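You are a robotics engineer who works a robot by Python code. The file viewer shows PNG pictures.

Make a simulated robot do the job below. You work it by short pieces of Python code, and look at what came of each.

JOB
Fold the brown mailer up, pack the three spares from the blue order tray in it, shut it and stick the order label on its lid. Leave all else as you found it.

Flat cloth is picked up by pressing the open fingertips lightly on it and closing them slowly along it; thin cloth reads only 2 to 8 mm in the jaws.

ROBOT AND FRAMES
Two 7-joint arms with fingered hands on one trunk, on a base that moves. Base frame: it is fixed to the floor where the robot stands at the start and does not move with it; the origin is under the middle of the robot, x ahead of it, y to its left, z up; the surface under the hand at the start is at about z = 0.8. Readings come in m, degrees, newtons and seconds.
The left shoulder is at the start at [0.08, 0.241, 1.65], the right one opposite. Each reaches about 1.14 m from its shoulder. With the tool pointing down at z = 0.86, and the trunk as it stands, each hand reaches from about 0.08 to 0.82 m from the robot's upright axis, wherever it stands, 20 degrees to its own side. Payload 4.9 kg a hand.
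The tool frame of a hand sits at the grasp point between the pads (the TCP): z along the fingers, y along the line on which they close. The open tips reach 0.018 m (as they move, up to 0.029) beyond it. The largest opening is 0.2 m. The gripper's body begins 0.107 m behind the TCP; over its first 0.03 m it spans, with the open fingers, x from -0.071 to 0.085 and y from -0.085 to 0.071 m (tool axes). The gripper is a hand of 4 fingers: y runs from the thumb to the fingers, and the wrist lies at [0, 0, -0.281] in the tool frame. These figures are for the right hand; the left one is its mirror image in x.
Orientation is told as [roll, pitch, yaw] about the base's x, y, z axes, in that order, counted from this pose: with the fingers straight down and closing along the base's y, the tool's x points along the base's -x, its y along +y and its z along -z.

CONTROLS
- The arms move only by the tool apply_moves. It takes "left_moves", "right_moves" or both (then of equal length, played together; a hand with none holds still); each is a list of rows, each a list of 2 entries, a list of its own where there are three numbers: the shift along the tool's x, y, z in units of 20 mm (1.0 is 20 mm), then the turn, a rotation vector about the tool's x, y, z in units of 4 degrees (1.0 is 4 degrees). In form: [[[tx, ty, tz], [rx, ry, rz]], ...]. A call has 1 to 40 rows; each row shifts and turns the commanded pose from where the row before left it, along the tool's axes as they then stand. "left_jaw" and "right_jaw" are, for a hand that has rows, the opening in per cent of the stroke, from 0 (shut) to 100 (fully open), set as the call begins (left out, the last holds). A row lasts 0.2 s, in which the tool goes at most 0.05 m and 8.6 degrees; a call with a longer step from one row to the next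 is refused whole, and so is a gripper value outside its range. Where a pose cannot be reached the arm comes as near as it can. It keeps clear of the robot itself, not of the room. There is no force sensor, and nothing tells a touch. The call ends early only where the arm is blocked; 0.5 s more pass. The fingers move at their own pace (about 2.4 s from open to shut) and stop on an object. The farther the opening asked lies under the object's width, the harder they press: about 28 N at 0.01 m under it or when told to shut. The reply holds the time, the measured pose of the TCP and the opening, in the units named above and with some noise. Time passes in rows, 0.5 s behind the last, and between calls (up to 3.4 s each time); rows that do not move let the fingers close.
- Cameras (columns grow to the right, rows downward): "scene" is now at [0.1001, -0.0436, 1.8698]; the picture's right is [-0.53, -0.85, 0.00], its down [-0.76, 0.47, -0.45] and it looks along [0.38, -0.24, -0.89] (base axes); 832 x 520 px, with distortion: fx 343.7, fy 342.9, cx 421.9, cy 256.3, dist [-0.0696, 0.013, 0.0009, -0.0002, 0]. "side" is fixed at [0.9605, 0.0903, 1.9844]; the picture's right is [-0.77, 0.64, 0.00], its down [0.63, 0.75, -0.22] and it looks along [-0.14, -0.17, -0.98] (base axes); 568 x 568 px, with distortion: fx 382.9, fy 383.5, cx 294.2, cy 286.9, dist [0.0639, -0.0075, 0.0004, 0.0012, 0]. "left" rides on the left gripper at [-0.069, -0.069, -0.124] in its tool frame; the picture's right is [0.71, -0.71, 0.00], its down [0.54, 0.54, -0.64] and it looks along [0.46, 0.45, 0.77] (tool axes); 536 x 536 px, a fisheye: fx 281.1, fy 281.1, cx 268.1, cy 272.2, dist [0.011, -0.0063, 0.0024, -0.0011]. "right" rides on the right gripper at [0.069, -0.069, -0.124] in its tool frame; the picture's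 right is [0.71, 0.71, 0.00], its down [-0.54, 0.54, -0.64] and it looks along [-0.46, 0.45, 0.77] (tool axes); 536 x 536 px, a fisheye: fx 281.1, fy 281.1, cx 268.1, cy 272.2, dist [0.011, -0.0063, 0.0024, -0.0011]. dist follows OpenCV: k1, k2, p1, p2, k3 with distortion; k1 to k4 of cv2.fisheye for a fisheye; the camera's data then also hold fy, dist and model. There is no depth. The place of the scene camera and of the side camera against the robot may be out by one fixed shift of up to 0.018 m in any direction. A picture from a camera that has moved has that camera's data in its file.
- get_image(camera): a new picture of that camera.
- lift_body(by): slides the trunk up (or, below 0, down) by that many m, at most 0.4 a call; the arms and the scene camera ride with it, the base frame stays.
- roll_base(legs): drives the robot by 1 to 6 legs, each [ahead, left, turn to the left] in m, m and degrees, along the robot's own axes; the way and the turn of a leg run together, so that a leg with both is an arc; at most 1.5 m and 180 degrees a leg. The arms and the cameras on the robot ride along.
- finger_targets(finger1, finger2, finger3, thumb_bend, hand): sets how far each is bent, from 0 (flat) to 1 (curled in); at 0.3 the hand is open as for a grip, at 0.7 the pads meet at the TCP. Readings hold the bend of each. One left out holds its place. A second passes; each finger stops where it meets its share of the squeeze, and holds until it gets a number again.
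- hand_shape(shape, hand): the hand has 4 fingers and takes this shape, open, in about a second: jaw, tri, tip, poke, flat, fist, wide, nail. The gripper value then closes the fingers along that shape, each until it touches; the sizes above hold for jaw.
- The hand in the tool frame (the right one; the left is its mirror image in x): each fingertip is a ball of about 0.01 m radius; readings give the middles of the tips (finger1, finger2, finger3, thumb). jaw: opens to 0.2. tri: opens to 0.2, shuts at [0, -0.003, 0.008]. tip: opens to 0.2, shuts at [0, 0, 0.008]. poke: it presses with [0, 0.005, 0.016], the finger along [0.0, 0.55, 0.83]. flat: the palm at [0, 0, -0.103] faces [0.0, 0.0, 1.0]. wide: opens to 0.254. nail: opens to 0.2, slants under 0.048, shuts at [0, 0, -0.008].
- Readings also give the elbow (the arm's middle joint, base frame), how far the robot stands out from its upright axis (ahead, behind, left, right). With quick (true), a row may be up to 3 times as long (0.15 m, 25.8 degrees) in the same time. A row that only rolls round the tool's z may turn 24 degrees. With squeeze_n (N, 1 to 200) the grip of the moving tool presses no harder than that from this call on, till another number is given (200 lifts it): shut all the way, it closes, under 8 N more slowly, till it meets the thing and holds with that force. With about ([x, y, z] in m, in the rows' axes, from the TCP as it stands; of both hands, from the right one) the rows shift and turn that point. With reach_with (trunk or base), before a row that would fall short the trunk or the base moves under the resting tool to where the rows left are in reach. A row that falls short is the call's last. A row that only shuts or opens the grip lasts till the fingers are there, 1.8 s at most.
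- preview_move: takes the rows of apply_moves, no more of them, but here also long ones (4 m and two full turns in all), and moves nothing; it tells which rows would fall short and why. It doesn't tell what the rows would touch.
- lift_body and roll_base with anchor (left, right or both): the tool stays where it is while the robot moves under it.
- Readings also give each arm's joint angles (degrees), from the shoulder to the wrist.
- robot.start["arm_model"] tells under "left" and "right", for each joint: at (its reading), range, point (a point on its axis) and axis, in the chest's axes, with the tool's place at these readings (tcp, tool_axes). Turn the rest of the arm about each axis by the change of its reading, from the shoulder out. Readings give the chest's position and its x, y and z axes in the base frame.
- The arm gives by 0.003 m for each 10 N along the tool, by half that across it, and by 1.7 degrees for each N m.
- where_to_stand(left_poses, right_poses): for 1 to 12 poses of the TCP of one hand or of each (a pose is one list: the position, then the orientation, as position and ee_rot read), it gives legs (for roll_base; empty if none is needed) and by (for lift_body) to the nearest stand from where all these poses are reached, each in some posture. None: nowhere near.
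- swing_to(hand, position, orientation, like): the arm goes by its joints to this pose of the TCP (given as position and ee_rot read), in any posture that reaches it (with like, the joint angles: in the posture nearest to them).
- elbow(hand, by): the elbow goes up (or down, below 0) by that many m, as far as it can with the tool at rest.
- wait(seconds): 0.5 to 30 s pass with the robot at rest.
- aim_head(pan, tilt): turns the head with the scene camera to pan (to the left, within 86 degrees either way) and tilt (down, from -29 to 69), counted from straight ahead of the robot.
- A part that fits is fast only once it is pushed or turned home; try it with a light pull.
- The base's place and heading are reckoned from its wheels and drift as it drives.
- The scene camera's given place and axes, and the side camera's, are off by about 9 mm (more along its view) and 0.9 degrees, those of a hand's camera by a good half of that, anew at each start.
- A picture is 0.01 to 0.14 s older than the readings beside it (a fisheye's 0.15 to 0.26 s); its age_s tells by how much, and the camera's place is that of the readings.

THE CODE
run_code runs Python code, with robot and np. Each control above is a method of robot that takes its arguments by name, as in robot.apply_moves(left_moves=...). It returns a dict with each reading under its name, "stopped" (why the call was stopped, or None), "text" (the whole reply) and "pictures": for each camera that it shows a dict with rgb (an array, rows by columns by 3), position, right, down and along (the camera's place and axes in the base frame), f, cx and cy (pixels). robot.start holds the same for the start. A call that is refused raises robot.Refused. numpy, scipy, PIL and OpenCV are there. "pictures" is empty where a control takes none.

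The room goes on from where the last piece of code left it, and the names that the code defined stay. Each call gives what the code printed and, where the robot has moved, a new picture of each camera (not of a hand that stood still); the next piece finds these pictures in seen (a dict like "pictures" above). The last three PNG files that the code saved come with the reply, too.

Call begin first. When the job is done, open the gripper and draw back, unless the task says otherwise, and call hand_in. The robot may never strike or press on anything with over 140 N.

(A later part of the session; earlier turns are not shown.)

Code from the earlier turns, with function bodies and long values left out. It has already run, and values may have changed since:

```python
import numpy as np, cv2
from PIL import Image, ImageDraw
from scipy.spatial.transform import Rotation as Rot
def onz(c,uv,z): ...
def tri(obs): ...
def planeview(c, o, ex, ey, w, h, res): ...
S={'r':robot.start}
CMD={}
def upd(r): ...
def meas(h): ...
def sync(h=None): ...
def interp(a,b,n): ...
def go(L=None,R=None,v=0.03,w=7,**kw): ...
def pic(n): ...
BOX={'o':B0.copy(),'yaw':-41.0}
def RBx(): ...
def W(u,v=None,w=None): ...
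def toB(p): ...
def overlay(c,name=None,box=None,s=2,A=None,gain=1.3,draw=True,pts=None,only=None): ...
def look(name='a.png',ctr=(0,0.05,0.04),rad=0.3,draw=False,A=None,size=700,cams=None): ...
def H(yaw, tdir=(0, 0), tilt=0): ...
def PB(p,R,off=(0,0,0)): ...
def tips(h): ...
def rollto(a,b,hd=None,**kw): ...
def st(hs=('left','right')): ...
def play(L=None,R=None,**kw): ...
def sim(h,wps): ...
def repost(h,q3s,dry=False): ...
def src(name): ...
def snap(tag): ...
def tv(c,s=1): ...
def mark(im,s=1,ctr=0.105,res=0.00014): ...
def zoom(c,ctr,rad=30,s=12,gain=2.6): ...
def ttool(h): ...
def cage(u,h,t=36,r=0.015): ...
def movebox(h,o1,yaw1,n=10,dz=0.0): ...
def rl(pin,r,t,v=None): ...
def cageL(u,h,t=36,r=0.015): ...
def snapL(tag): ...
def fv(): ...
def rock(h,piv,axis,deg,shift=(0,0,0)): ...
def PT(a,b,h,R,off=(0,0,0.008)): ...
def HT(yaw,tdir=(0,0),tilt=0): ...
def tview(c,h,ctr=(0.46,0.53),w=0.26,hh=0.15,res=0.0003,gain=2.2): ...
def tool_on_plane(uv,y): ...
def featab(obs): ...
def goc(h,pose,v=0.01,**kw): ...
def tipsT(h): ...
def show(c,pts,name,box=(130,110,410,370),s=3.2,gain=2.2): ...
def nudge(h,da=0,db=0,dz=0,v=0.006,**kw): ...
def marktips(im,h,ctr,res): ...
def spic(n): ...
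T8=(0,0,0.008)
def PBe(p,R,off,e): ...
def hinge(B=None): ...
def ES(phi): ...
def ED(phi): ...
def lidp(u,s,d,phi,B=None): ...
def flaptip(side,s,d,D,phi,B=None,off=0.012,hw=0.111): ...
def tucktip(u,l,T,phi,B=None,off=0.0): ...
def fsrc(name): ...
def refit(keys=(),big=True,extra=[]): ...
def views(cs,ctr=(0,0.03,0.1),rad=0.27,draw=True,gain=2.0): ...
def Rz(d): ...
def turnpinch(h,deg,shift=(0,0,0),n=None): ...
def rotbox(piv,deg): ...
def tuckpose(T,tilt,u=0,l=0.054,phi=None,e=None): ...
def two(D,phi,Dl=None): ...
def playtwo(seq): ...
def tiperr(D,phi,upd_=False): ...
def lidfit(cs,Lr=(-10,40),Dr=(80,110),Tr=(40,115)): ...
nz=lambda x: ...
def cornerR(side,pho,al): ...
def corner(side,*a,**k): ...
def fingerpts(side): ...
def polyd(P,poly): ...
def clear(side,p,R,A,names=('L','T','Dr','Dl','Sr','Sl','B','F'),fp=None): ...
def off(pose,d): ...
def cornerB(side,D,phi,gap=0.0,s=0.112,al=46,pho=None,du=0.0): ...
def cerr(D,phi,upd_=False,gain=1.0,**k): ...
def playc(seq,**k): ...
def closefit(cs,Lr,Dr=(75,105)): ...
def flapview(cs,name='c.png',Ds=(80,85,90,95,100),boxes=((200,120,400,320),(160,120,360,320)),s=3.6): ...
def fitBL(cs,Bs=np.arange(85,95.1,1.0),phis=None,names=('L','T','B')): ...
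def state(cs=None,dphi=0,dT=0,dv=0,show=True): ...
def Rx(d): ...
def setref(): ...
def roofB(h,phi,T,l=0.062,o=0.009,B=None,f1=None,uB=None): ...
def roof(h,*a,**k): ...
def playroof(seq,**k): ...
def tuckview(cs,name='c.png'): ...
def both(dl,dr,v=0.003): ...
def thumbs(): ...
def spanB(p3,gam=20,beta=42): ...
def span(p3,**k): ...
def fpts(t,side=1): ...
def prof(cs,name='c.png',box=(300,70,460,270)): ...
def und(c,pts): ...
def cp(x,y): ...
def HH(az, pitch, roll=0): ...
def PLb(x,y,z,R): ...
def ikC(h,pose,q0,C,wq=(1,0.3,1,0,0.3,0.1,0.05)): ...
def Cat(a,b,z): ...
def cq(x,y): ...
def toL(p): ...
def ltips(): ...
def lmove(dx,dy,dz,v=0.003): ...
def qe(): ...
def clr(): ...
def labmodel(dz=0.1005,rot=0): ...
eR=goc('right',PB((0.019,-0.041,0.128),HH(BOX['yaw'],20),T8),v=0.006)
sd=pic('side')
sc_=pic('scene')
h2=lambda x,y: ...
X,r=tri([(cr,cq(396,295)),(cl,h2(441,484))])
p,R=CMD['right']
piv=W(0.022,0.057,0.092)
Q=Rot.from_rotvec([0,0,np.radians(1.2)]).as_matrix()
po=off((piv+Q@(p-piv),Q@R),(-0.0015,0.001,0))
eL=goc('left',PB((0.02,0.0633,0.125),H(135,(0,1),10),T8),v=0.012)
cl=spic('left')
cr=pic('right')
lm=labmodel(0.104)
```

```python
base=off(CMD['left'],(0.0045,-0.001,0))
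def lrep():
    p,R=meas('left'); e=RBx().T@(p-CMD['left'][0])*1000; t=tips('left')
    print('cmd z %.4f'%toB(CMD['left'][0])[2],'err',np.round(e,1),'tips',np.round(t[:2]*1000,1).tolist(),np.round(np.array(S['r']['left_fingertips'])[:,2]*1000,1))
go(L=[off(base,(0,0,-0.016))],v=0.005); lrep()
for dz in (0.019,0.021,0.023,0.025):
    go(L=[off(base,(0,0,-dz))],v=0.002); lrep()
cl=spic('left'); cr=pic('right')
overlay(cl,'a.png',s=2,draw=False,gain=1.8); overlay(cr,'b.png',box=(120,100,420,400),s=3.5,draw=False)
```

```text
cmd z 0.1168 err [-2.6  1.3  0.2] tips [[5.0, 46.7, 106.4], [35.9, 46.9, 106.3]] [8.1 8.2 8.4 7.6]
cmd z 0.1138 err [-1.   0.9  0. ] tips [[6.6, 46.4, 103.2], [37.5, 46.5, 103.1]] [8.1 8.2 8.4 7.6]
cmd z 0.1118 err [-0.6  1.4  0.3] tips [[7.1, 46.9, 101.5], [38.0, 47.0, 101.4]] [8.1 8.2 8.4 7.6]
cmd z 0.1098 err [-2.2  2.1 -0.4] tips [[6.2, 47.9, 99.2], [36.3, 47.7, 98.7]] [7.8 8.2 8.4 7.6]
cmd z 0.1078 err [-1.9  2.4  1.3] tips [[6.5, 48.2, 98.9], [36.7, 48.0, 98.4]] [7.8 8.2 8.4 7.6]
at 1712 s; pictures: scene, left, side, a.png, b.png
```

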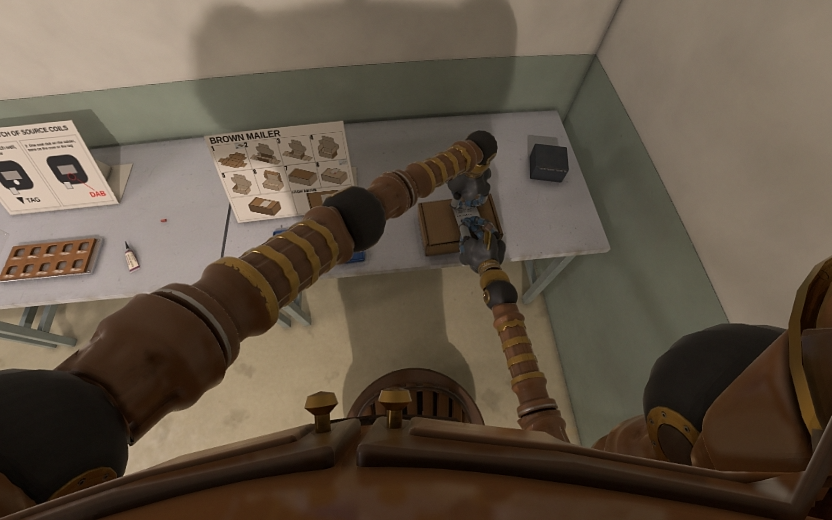

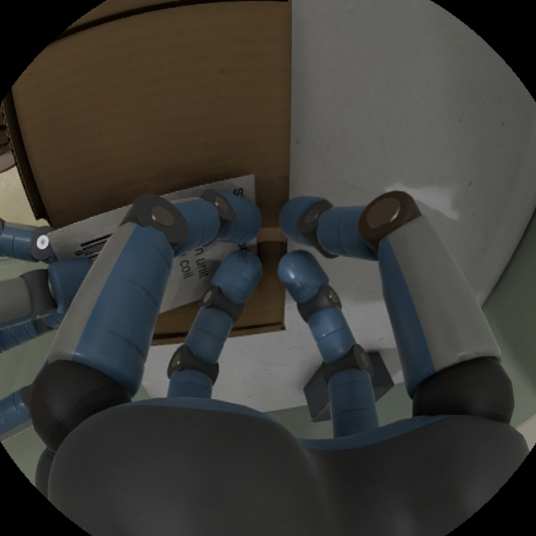

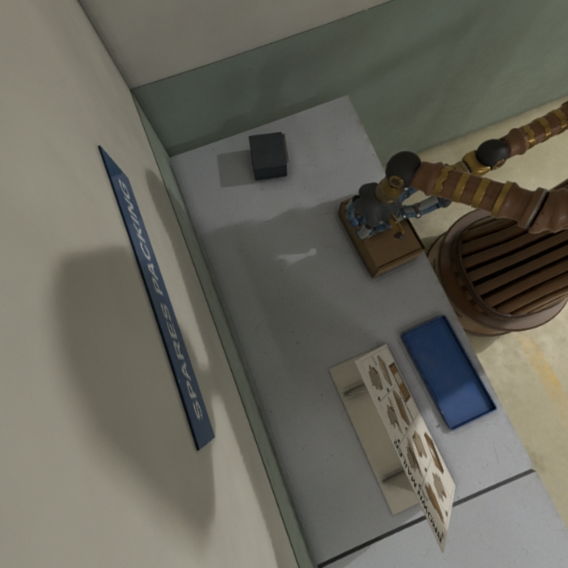

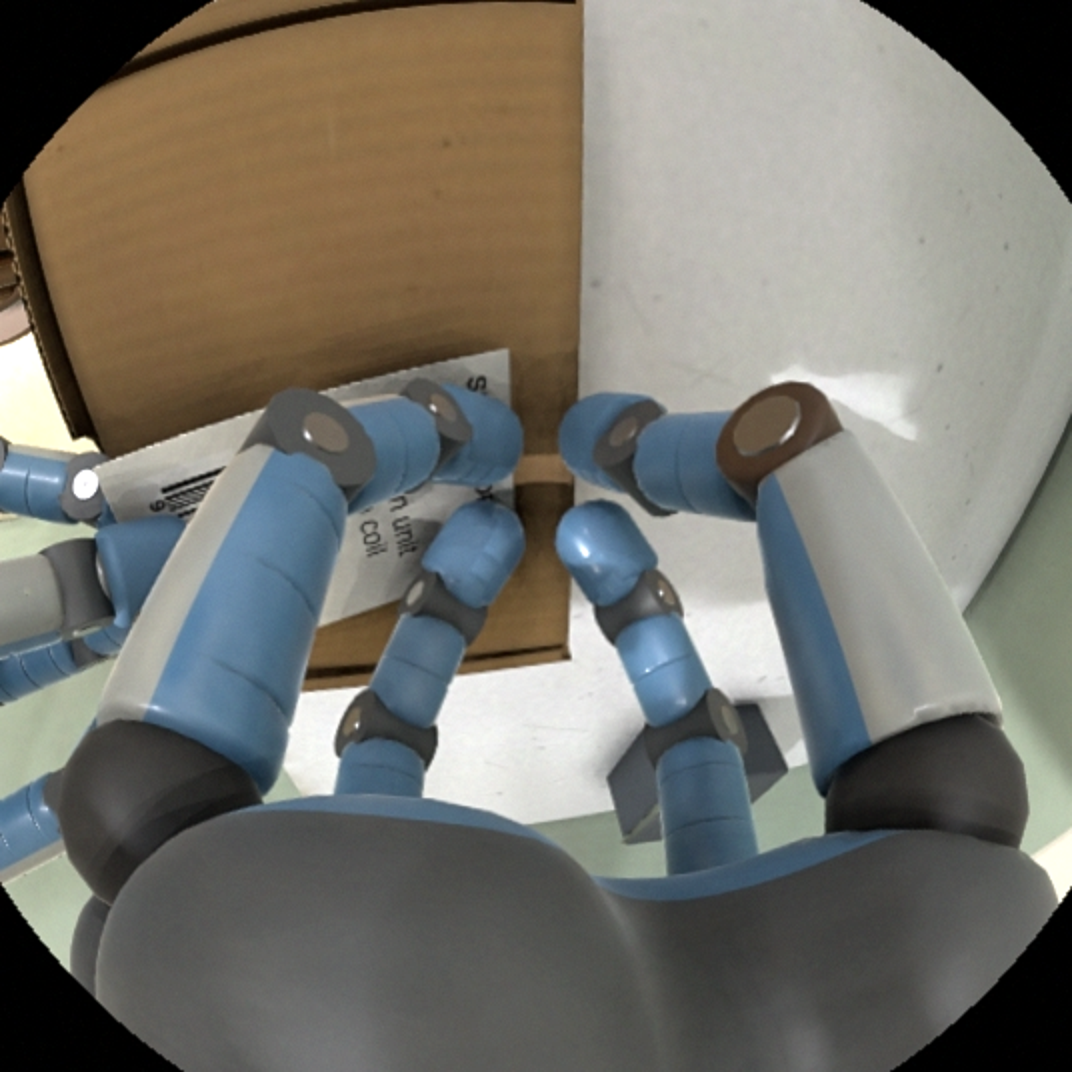

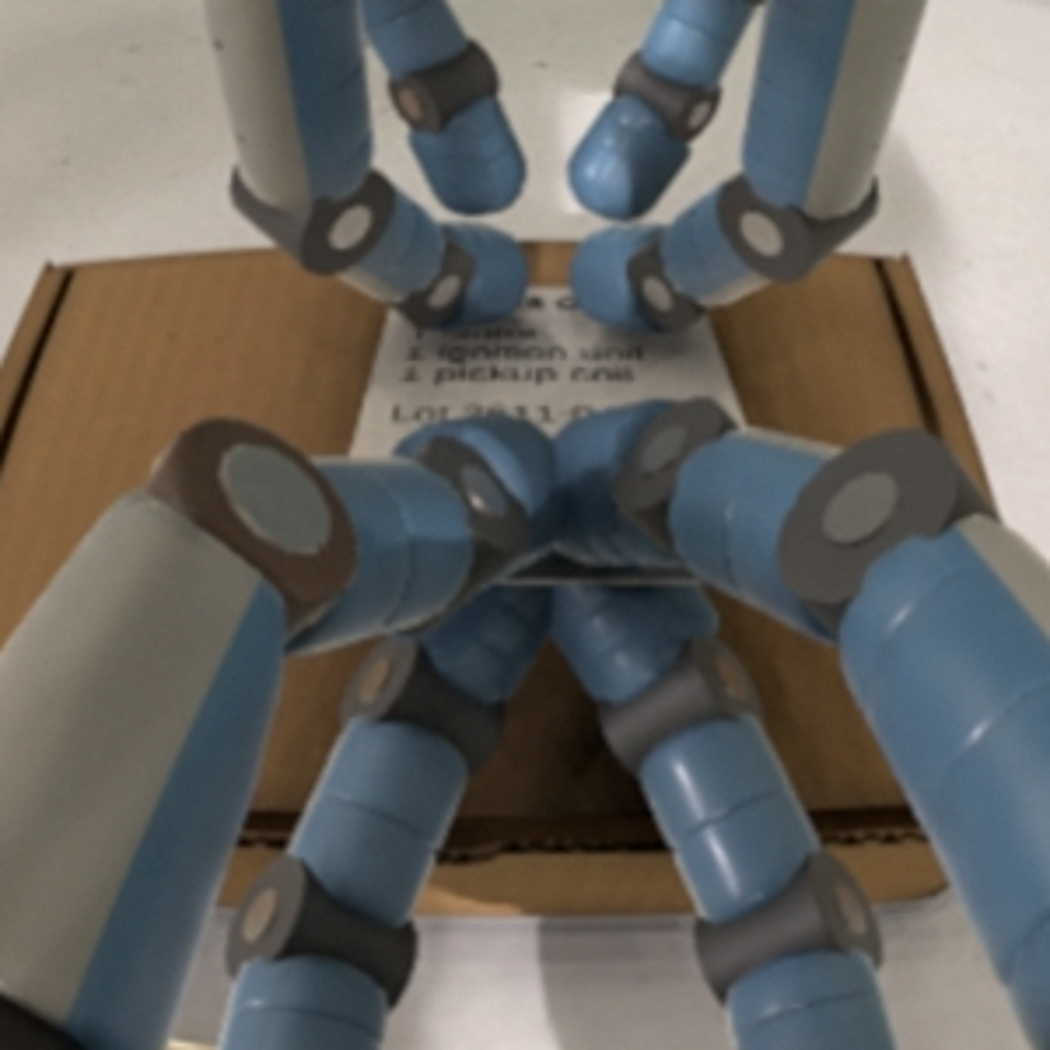

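```python
go(L=[off(base,(0,0,-0.026))],v=0.002); lrep()
pR=CMD['right']; cR_=pR[1]@np.array([1,-1,0])/2**.5; zR=pR[1][:,2]
play(R=interp(pR,(pR[0]+cR_*0.003,pR[1]),3)+[(pR[0]+cR_*0.003,pR[1])]*2,right_jaw=10)
print(S['r']['right_width'],np.round(tips('right')*1000,1).tolist()); lrep()
cl=spic('left'); overlay(cl,'a.png',box=(0,140,320,360),s=4,draw=False,gain=1.8)
go(R=[(CMD['right'][0]-zR*0.008,pR[1])],v=0.002); lrep()
cl=spic('left'); cr=pic('right')
overlay(cl,'b.png',box=(0,140,320,360),s=4,draw=False,gain=1.8); overlay(cr,'c.png',box=(120,100,420,400),s=3.5,draw=False)
```

```text
cmd z 0.1068 err [-1.8  2.5  2.2] tips [[6.7, 48.2, 98.7], [36.8, 48.1, 98.3]] [7.8 8.2 8.4 7.6]
0.0202 [[33.2, -33.6, 130.9], [35.2, -43.8, 104.8], [6.4, -44.3, 105.4], [7.2, -34.6, 131.2]]
cmd z 0.1068 err [-1.5  2.6  2.7] tips [[6.9, 48.4, 99.2], [37.7, 46.7, 99.2]] [7.8 7.5 8.4 7.6]
cmd z 0.1068 err [-2.   1.9  2.1] tips [[5.0, 47.1, 97.6], [37.5, 48.8, 98.7]] [8.7 8.  8.4 7.6]
at 1718 s; pictures: scene, right, side, a.png, b.png, c.png
```

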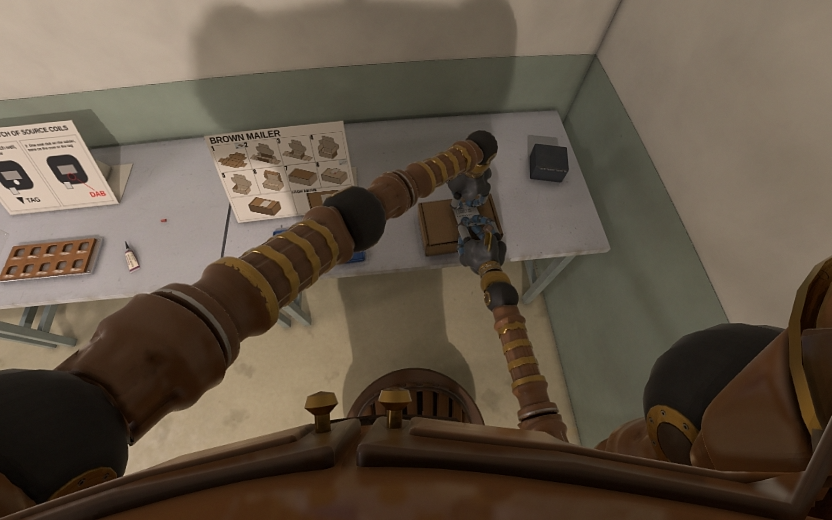

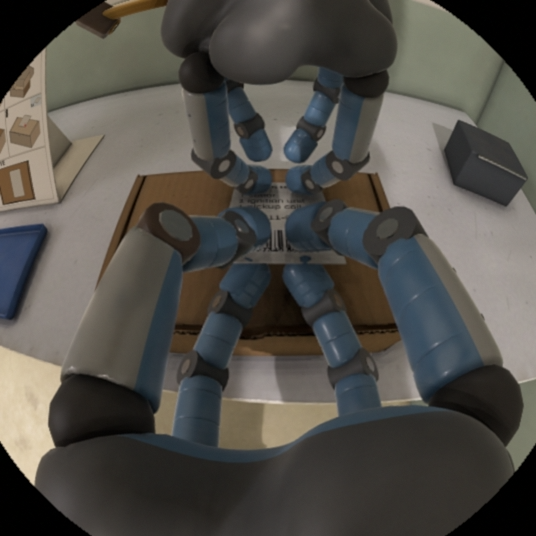

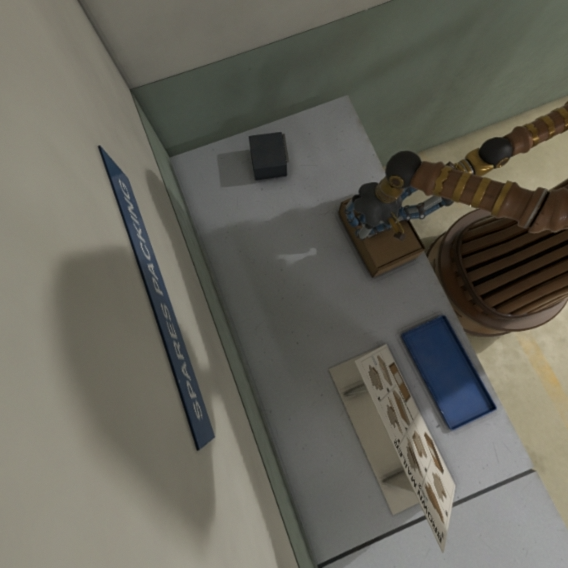

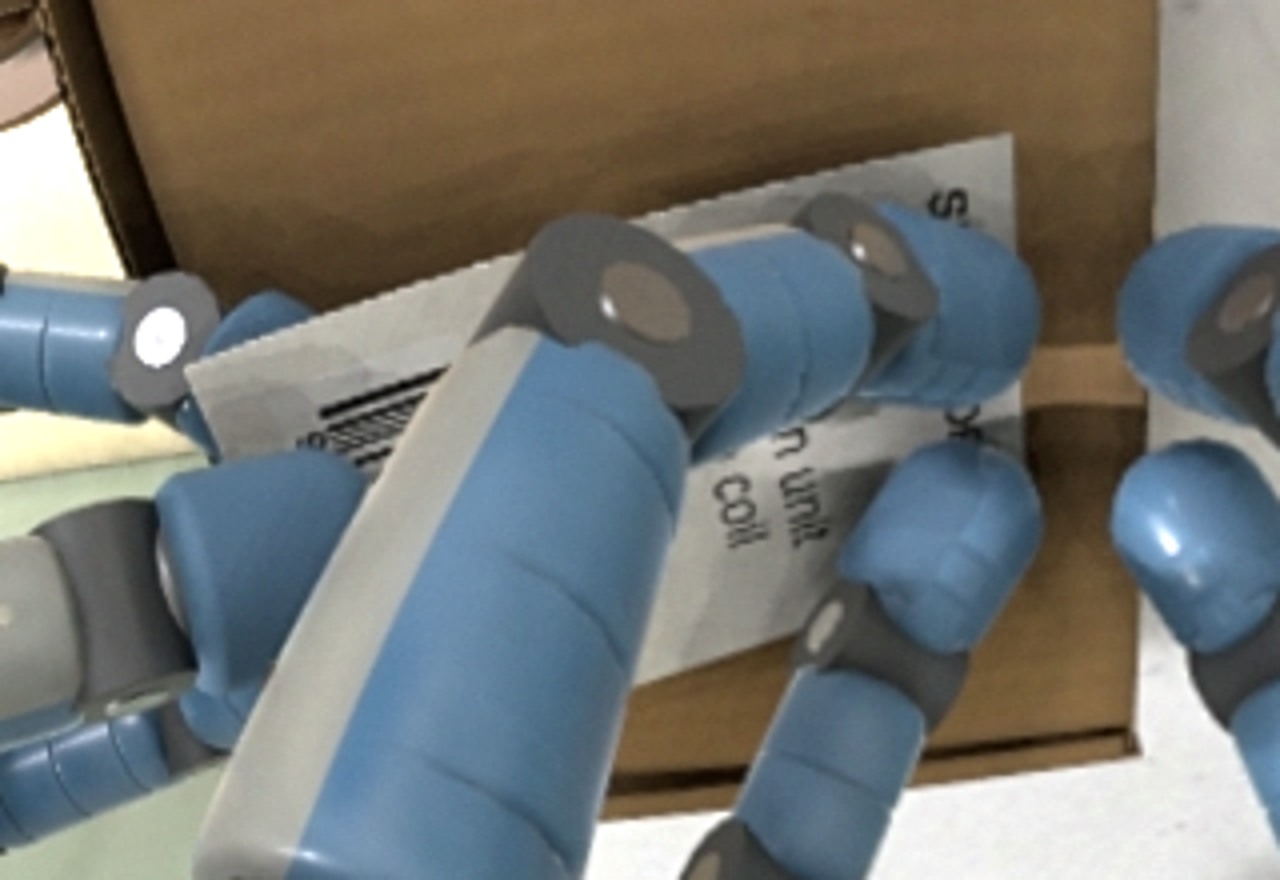

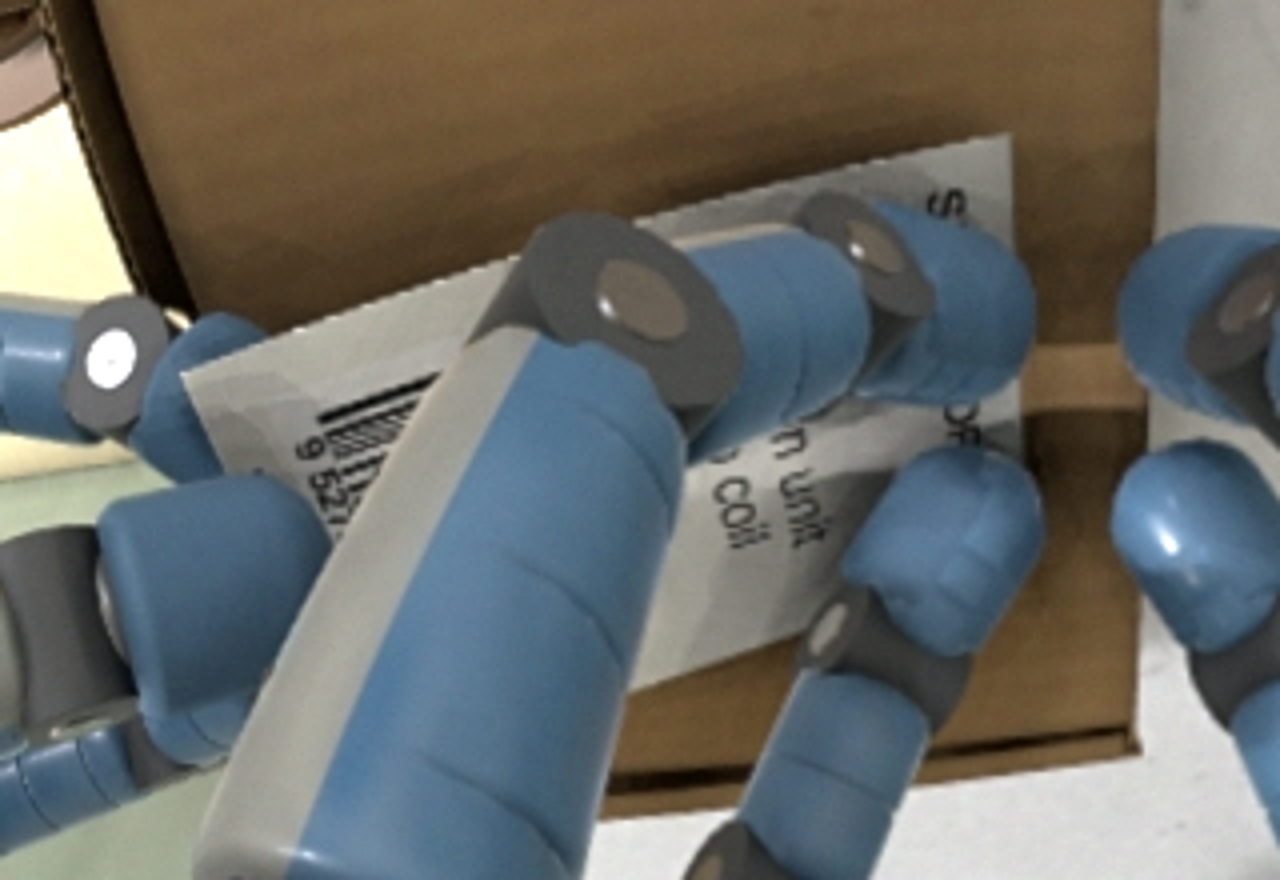

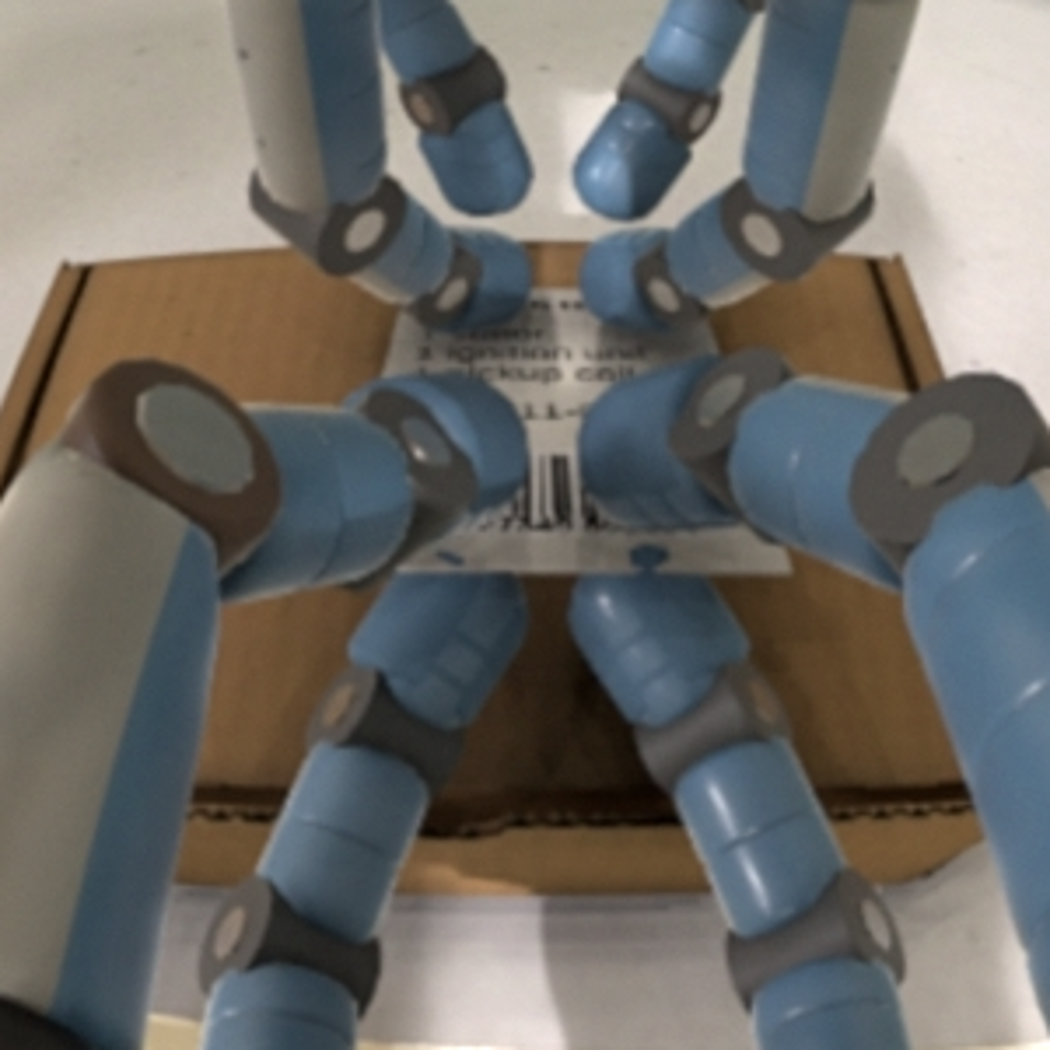

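```python
go(R=[(CMD['right'][0]-zR*0.004,pR[1])],v=0.002); lrep()
go(L=[off(CMD['left'],(0,0,-0.0035))],R=[off(CMD['right'],(0,-0.018,0.001))],v=0.002); lrep()
cl=spic('left'); cr=pic('right')
overlay(cl,'a.png',box=(0,100,320,360),s=4,draw=False,gain=1.8); overlay(cr,'b.png',box=(120,100,420,400),s=3.5,draw=False)
```

```text
cmd z 0.1068 err [-1.9  1.9  2.2] tips [[5.1, 47.1, 97.7], [37.0, 47.0, 98.5]] [8.7 7.9 8.4 7.6]
cmd z 0.1033 err [-2.   2.1  2.7] tips [[6.4, 47.5, 95.1], [37.0, 47.2, 95.6]] [8.4 7.9 8.4 7.6]
at 1722 s; pictures: scene, right, left, side, a.png, b.png
```

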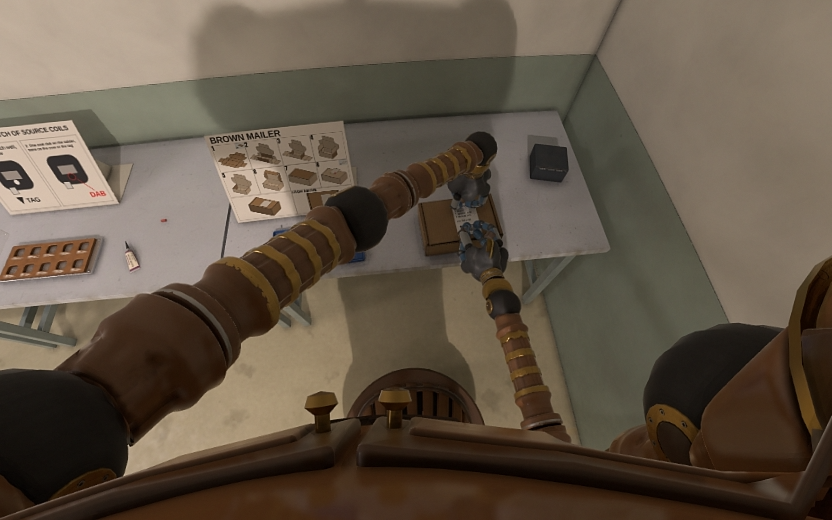

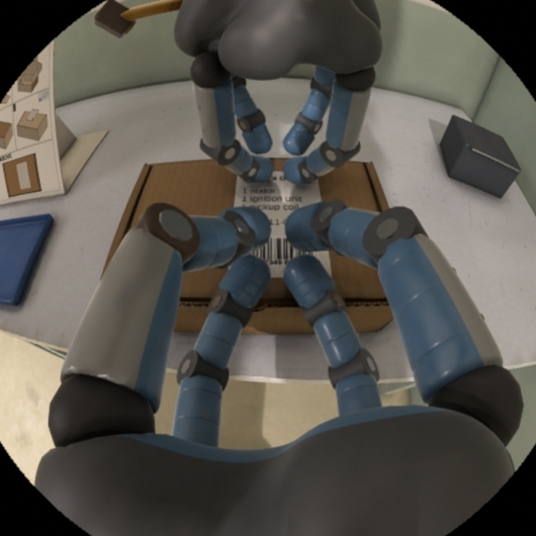

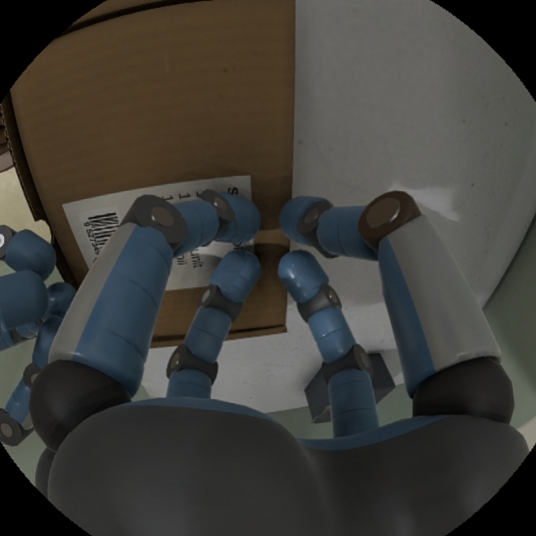

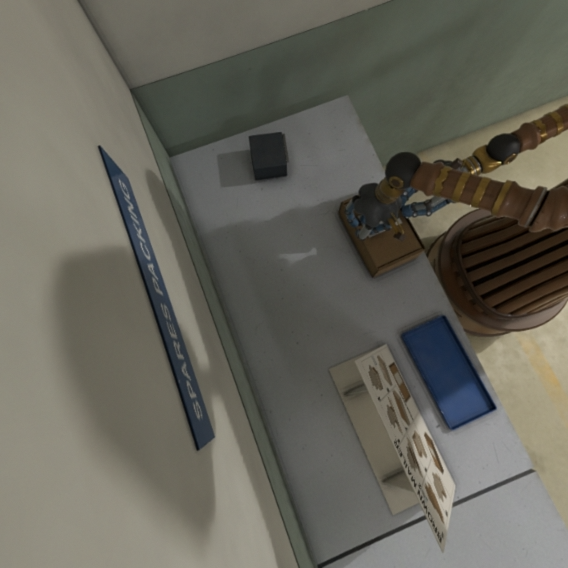

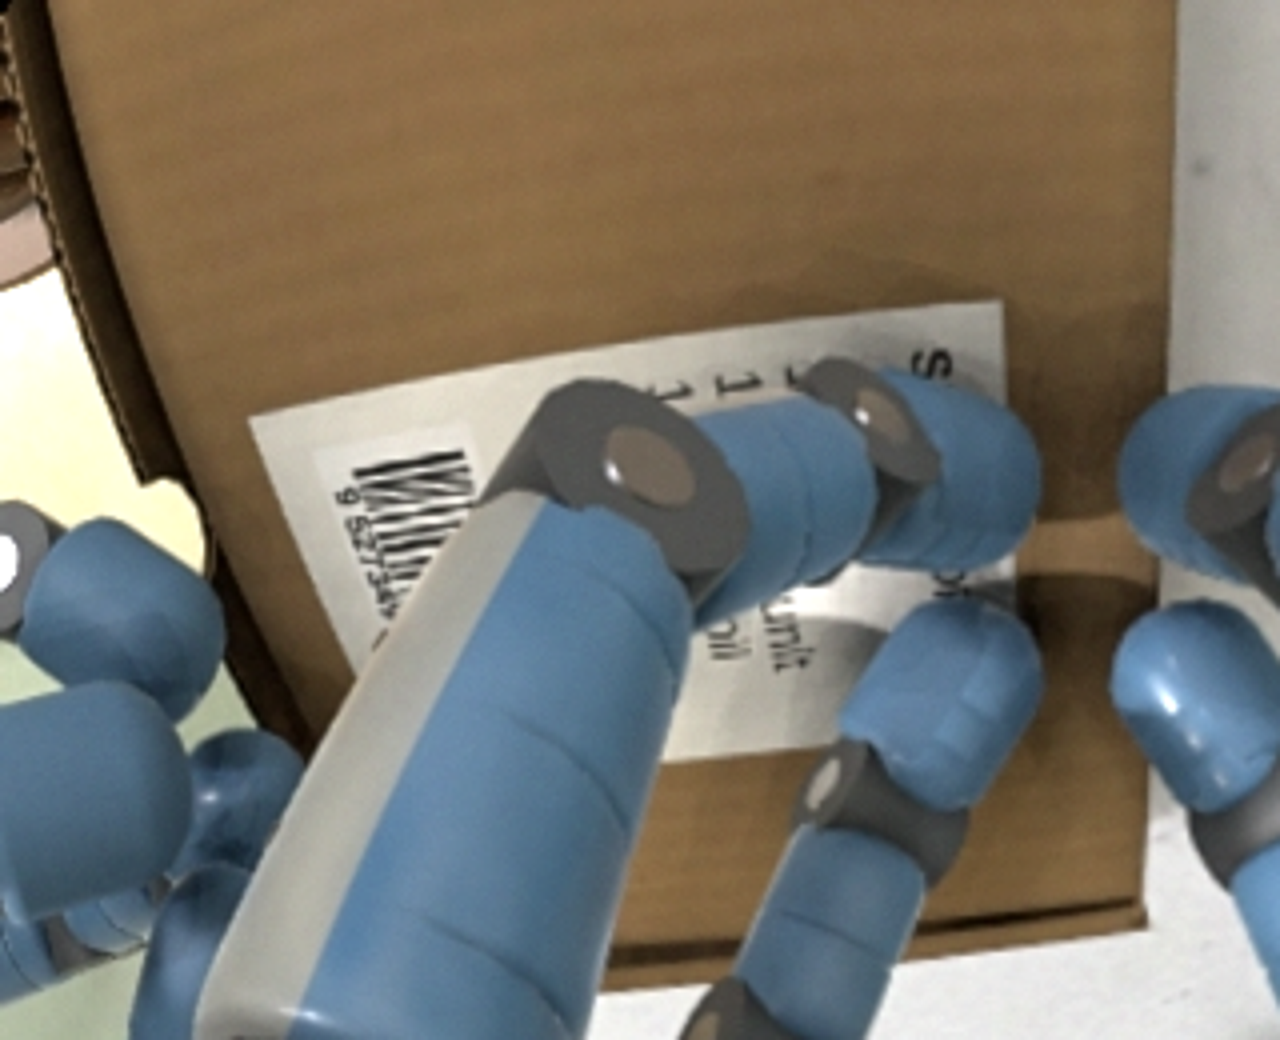

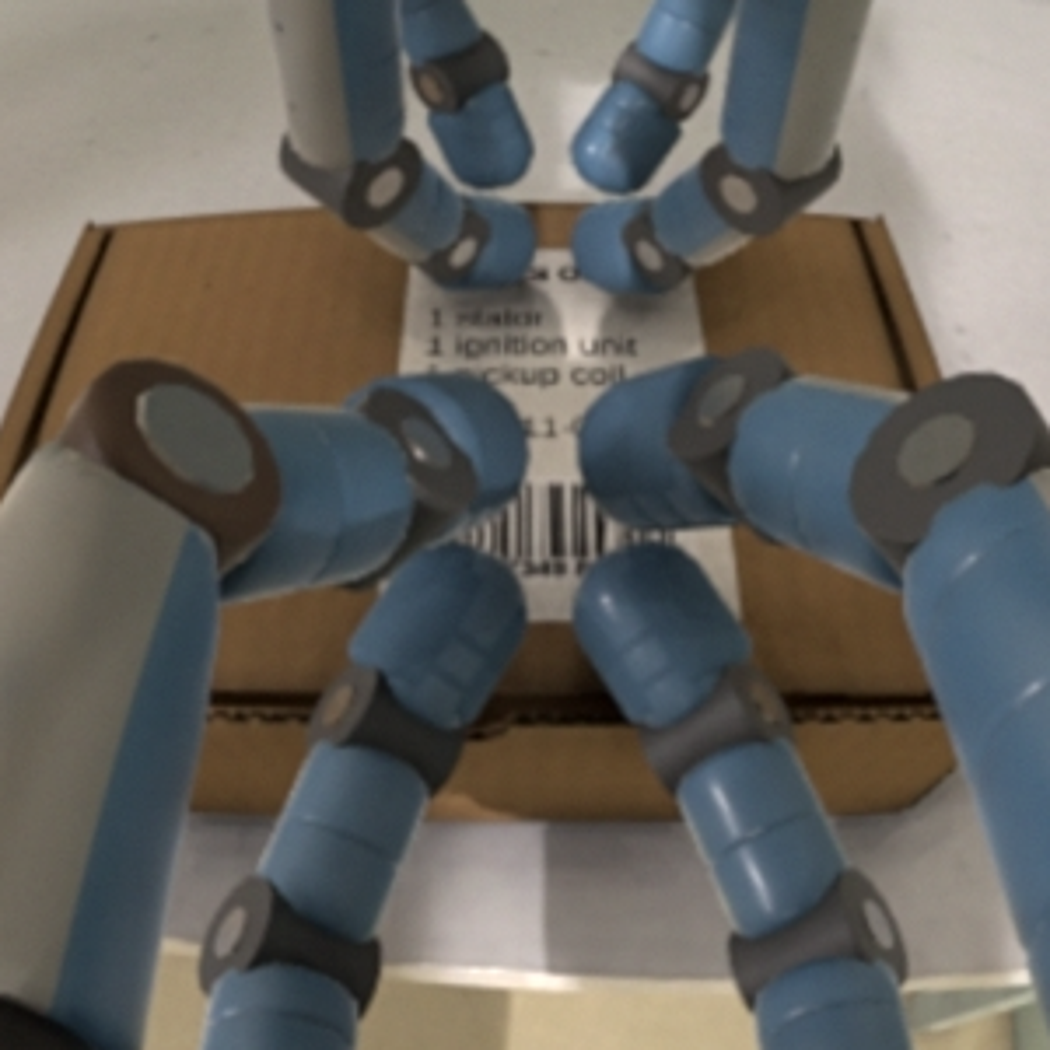

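```python
go(R=[off(CMD['right'],(0.0,-0.005,0.04))],v=0.008); qe()
go(R=[PB((0.12,-0.04,0.2),HH(BOX['yaw']-5,25),T8),PB((0.24,0.0,0.22),HH(BOX['yaw']-10,35),T8)],v=0.02,w=3); qe(); print(clr())
go(L=[off(CMD['left'],(0,0,0.012))],v=0.003)
go(L=[PB((-0.01,0.06,0.17),H(135,(0,1),10),T8),PB((-0.19,0.06,0.22),H(135,(0,1),10),T8)],v=0.02)
sc_=spic('scene'); sd=pic('side'); cl=pic('left')
def topv(cams,h=0.083,name='a.png',g=1.5):
    ims=[]
    for c in cams:
        im=np.clip(planeview(c,W(0.0,0,h),RBx()[:,0],-RBx()[:,1],0.28,0.2,0.0004)*g,0,255).astype(np.uint8).copy()
        for u in (-0.018,0.058):
            for v in (-0.0565,0.0605): cv2.circle(im,(int(350+u/0.0004),int(250-v/0.0004)),3,(255,0,0),1)
        ims.append(im)
    Image.fromarray(np.hstack(ims)).save(name)
topv([sc_,sd])
```

```text
[ -9 -26   5 108  10 -12 127] [-0.274  0.024  1.165] 0.0204 None
[ -6  -7  27 109  19 -50 116] [-0.132  0.028  1.135] 0.0204 None
0.269
at 1733 s; pictures: scene, right, left, side, a.png
```

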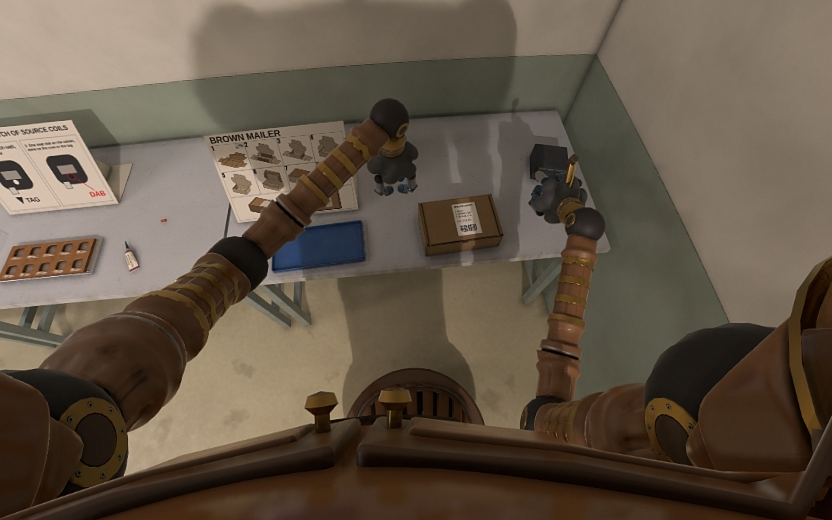

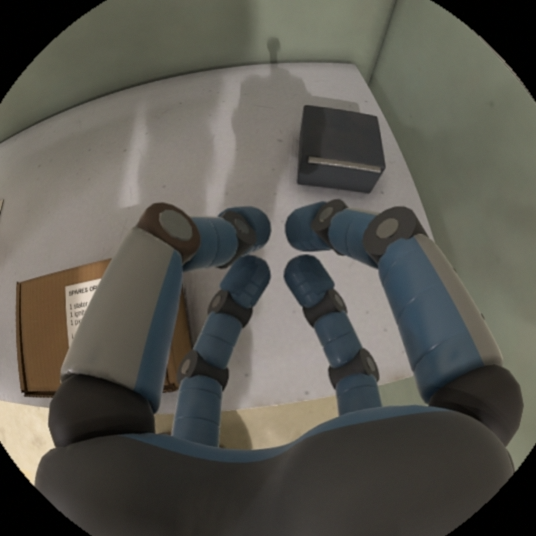

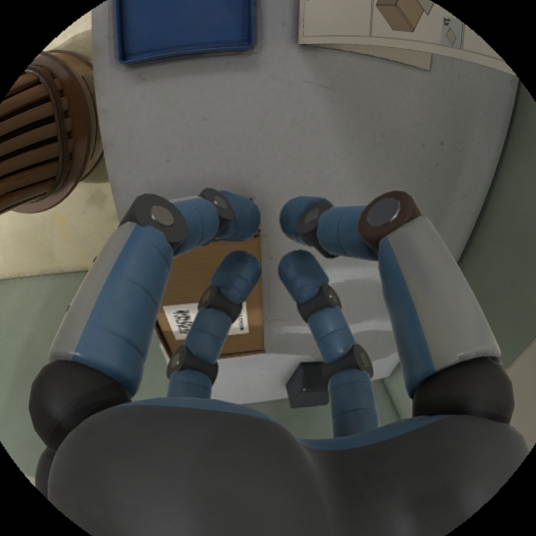

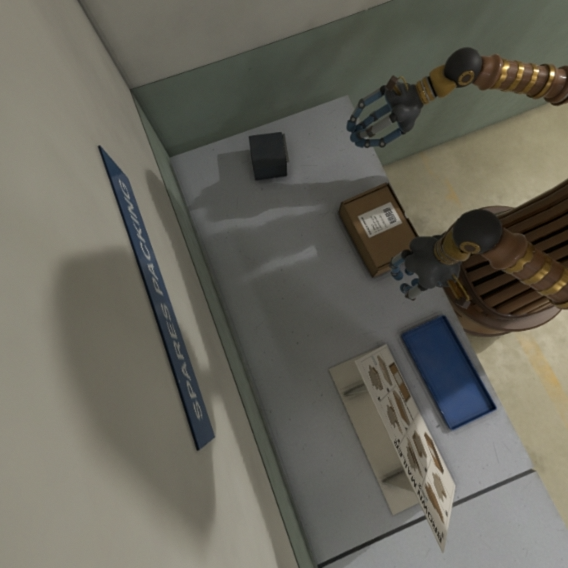

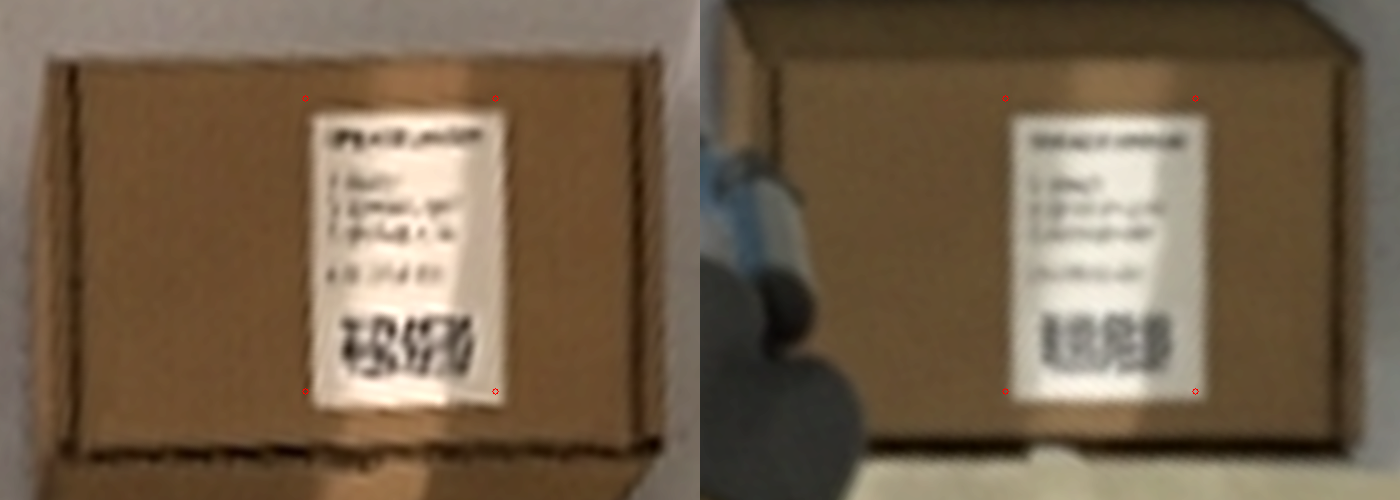

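```python
r=upd(robot.lift_body(by=0.10)); print(r['stopped']); sync()
rollto(-0.09,0.22); st(); print(clr())
wp=[PB((-0.06,0.02,0.24),H(180),T8),PB((0.022,-0.003,0.17),H(-135),T8)]
sim('left',wp)
```

```text
None
base None [-0.021, 0.2356, -20.2] [-0.0923967   0.21774115]
L tcpB [-0.1173  0.1533  0.3281] err [0. 0. 0.] [0. 0. 0.] w 0.0238 q [ 18  39 -64  86  28 -97 -82] elb ab [0.29 0.5  1.35]
   tips [[-132, 139, 318], [-101, 139, 317], [-102, 169, 322], [-133, 170, 323]] [0.65, 0.65, 0.65, 0.65]
R tcpB [0.3132 0.0869 0.3234] err [0. 0. 0.] [0. 0. 0.] w 0.0204 q [ -9  -7  29 109  20 -50 116] elb ab [-0.04 -0.05  1.24]
   tips [[328, 99, 330], [327, 82, 307], [299, 88, 308], [303, 103, 330]] [0.66, 0.66, 0.66, 0.66]
0.273
[ 16  37 -63  86  26 -98 -73] elb [0.28 0.49 1.34] wr [0.55 0.18 1.39] 0.0
[  12   31  -60   87   23 -100  -55] elb [0.25 0.47 1.31] wr [0.52 0.16 1.36] 0.0
[   9   26  -56   87   22 -101  -37] elb [0.22 0.45 1.29] wr [0.49 0.14 1.33] 0.0
[  2  26 -52  81  20 -97 -17] elb [0.21 0.42 1.29] wr [0.48 0.1  1.3 ] 0.0
[ -6  27 -48  74  19 -93   2] elb [0.21 0.4  1.29] wr [0.47 0.07 1.27] 0.0
[-10  27 -46  71  19 -90  12] elb [0.22 0.38 1.3 ] wr [0.47 0.05 1.26] 0.0
at 1736 s; pictures: scene, right, left, side
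```

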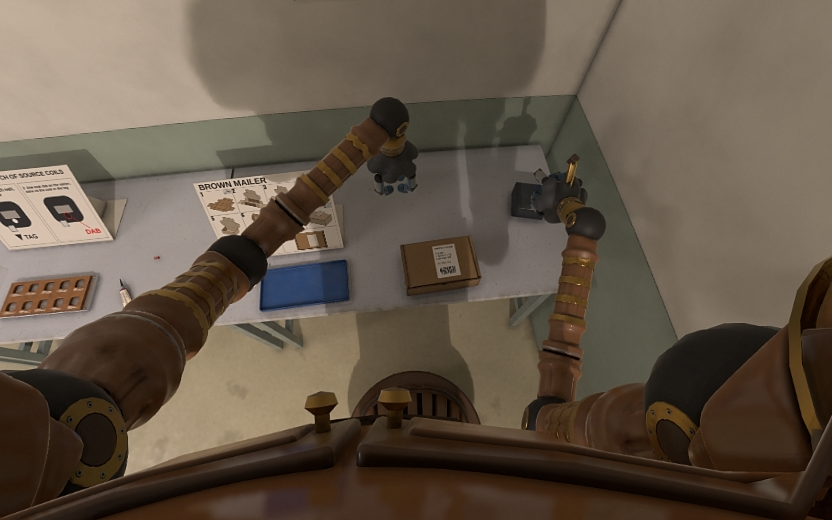

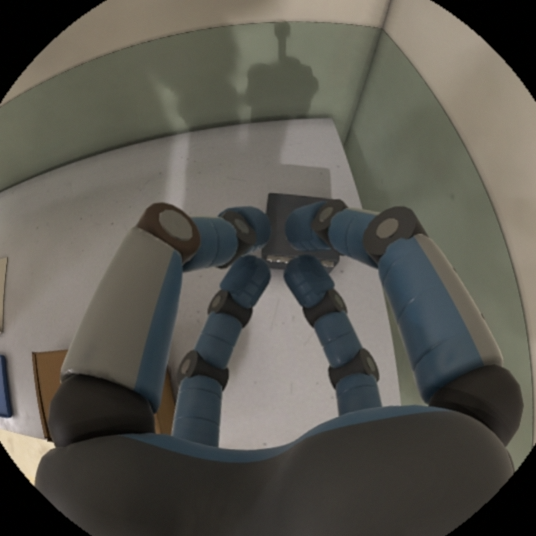

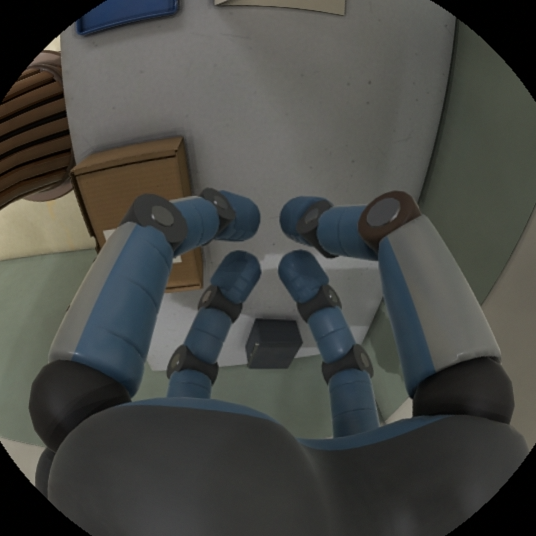

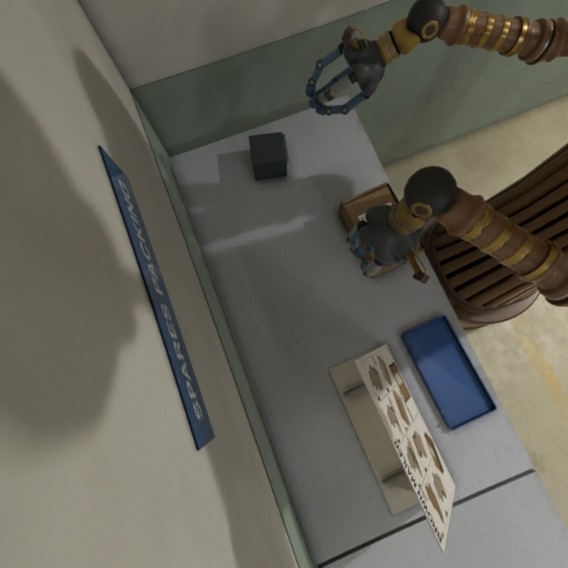

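```python
go(L=wp,v=0.025,w=7,left_jaw=6)
def press(u,v,target=4.5,hmin=0.082,hold=1.0):
    R=H(-135)
    e=goc('left',PB((u,v,0.106),R,T8),v=0.012)
    e=CMD['left'][0]-PB((u,v,0.106),R,T8)[0]
    h=0.094; log=[]
    while True:
        go(L=[PBe((u,v,h),R,T8,e)],v=0.003)
        t=tips('left'); ez=(meas('left')[0]-CMD['left'][0])[2]*1000+e[2]*1000
        log.append((round(h*1000,1),round(ez,1),round(t[:,2].mean()*1000,1)))
        if ez>=target or h<=hmin+1e-6: break
        h=max(hmin,h-min(0.003,max(0.001,(target-ez)/1000+0.0003)))
    upd(robot.wait(seconds=hold)); c=pic('left')
    print((u,v),log,np.round(t[:,:2]*1000).astype(int).tolist())
    go(L=[PBe((u,v,0.108),R,T8,e)],v=0.005)
    return c
cP=press(0.022,-0.003)
overlay(cP,'a.png',s=2,draw=False,gain=1.6)
```

```text
(0.022, -0.003) [(94.0, np.float64(0.0), np.float64(94.4)), (91.0, np.float64(2.5), np.float64(93.9)), (np.float64(88.7), np.float64(3.6), np.float64(92.7)), (np.float64(87.5), np.float64(4.7), np.float64(92.7))] [[34, -13], [33, 8], [12, 9], [12, -13]]
at 1747 s; pictures: scene, left, side, a.png
```

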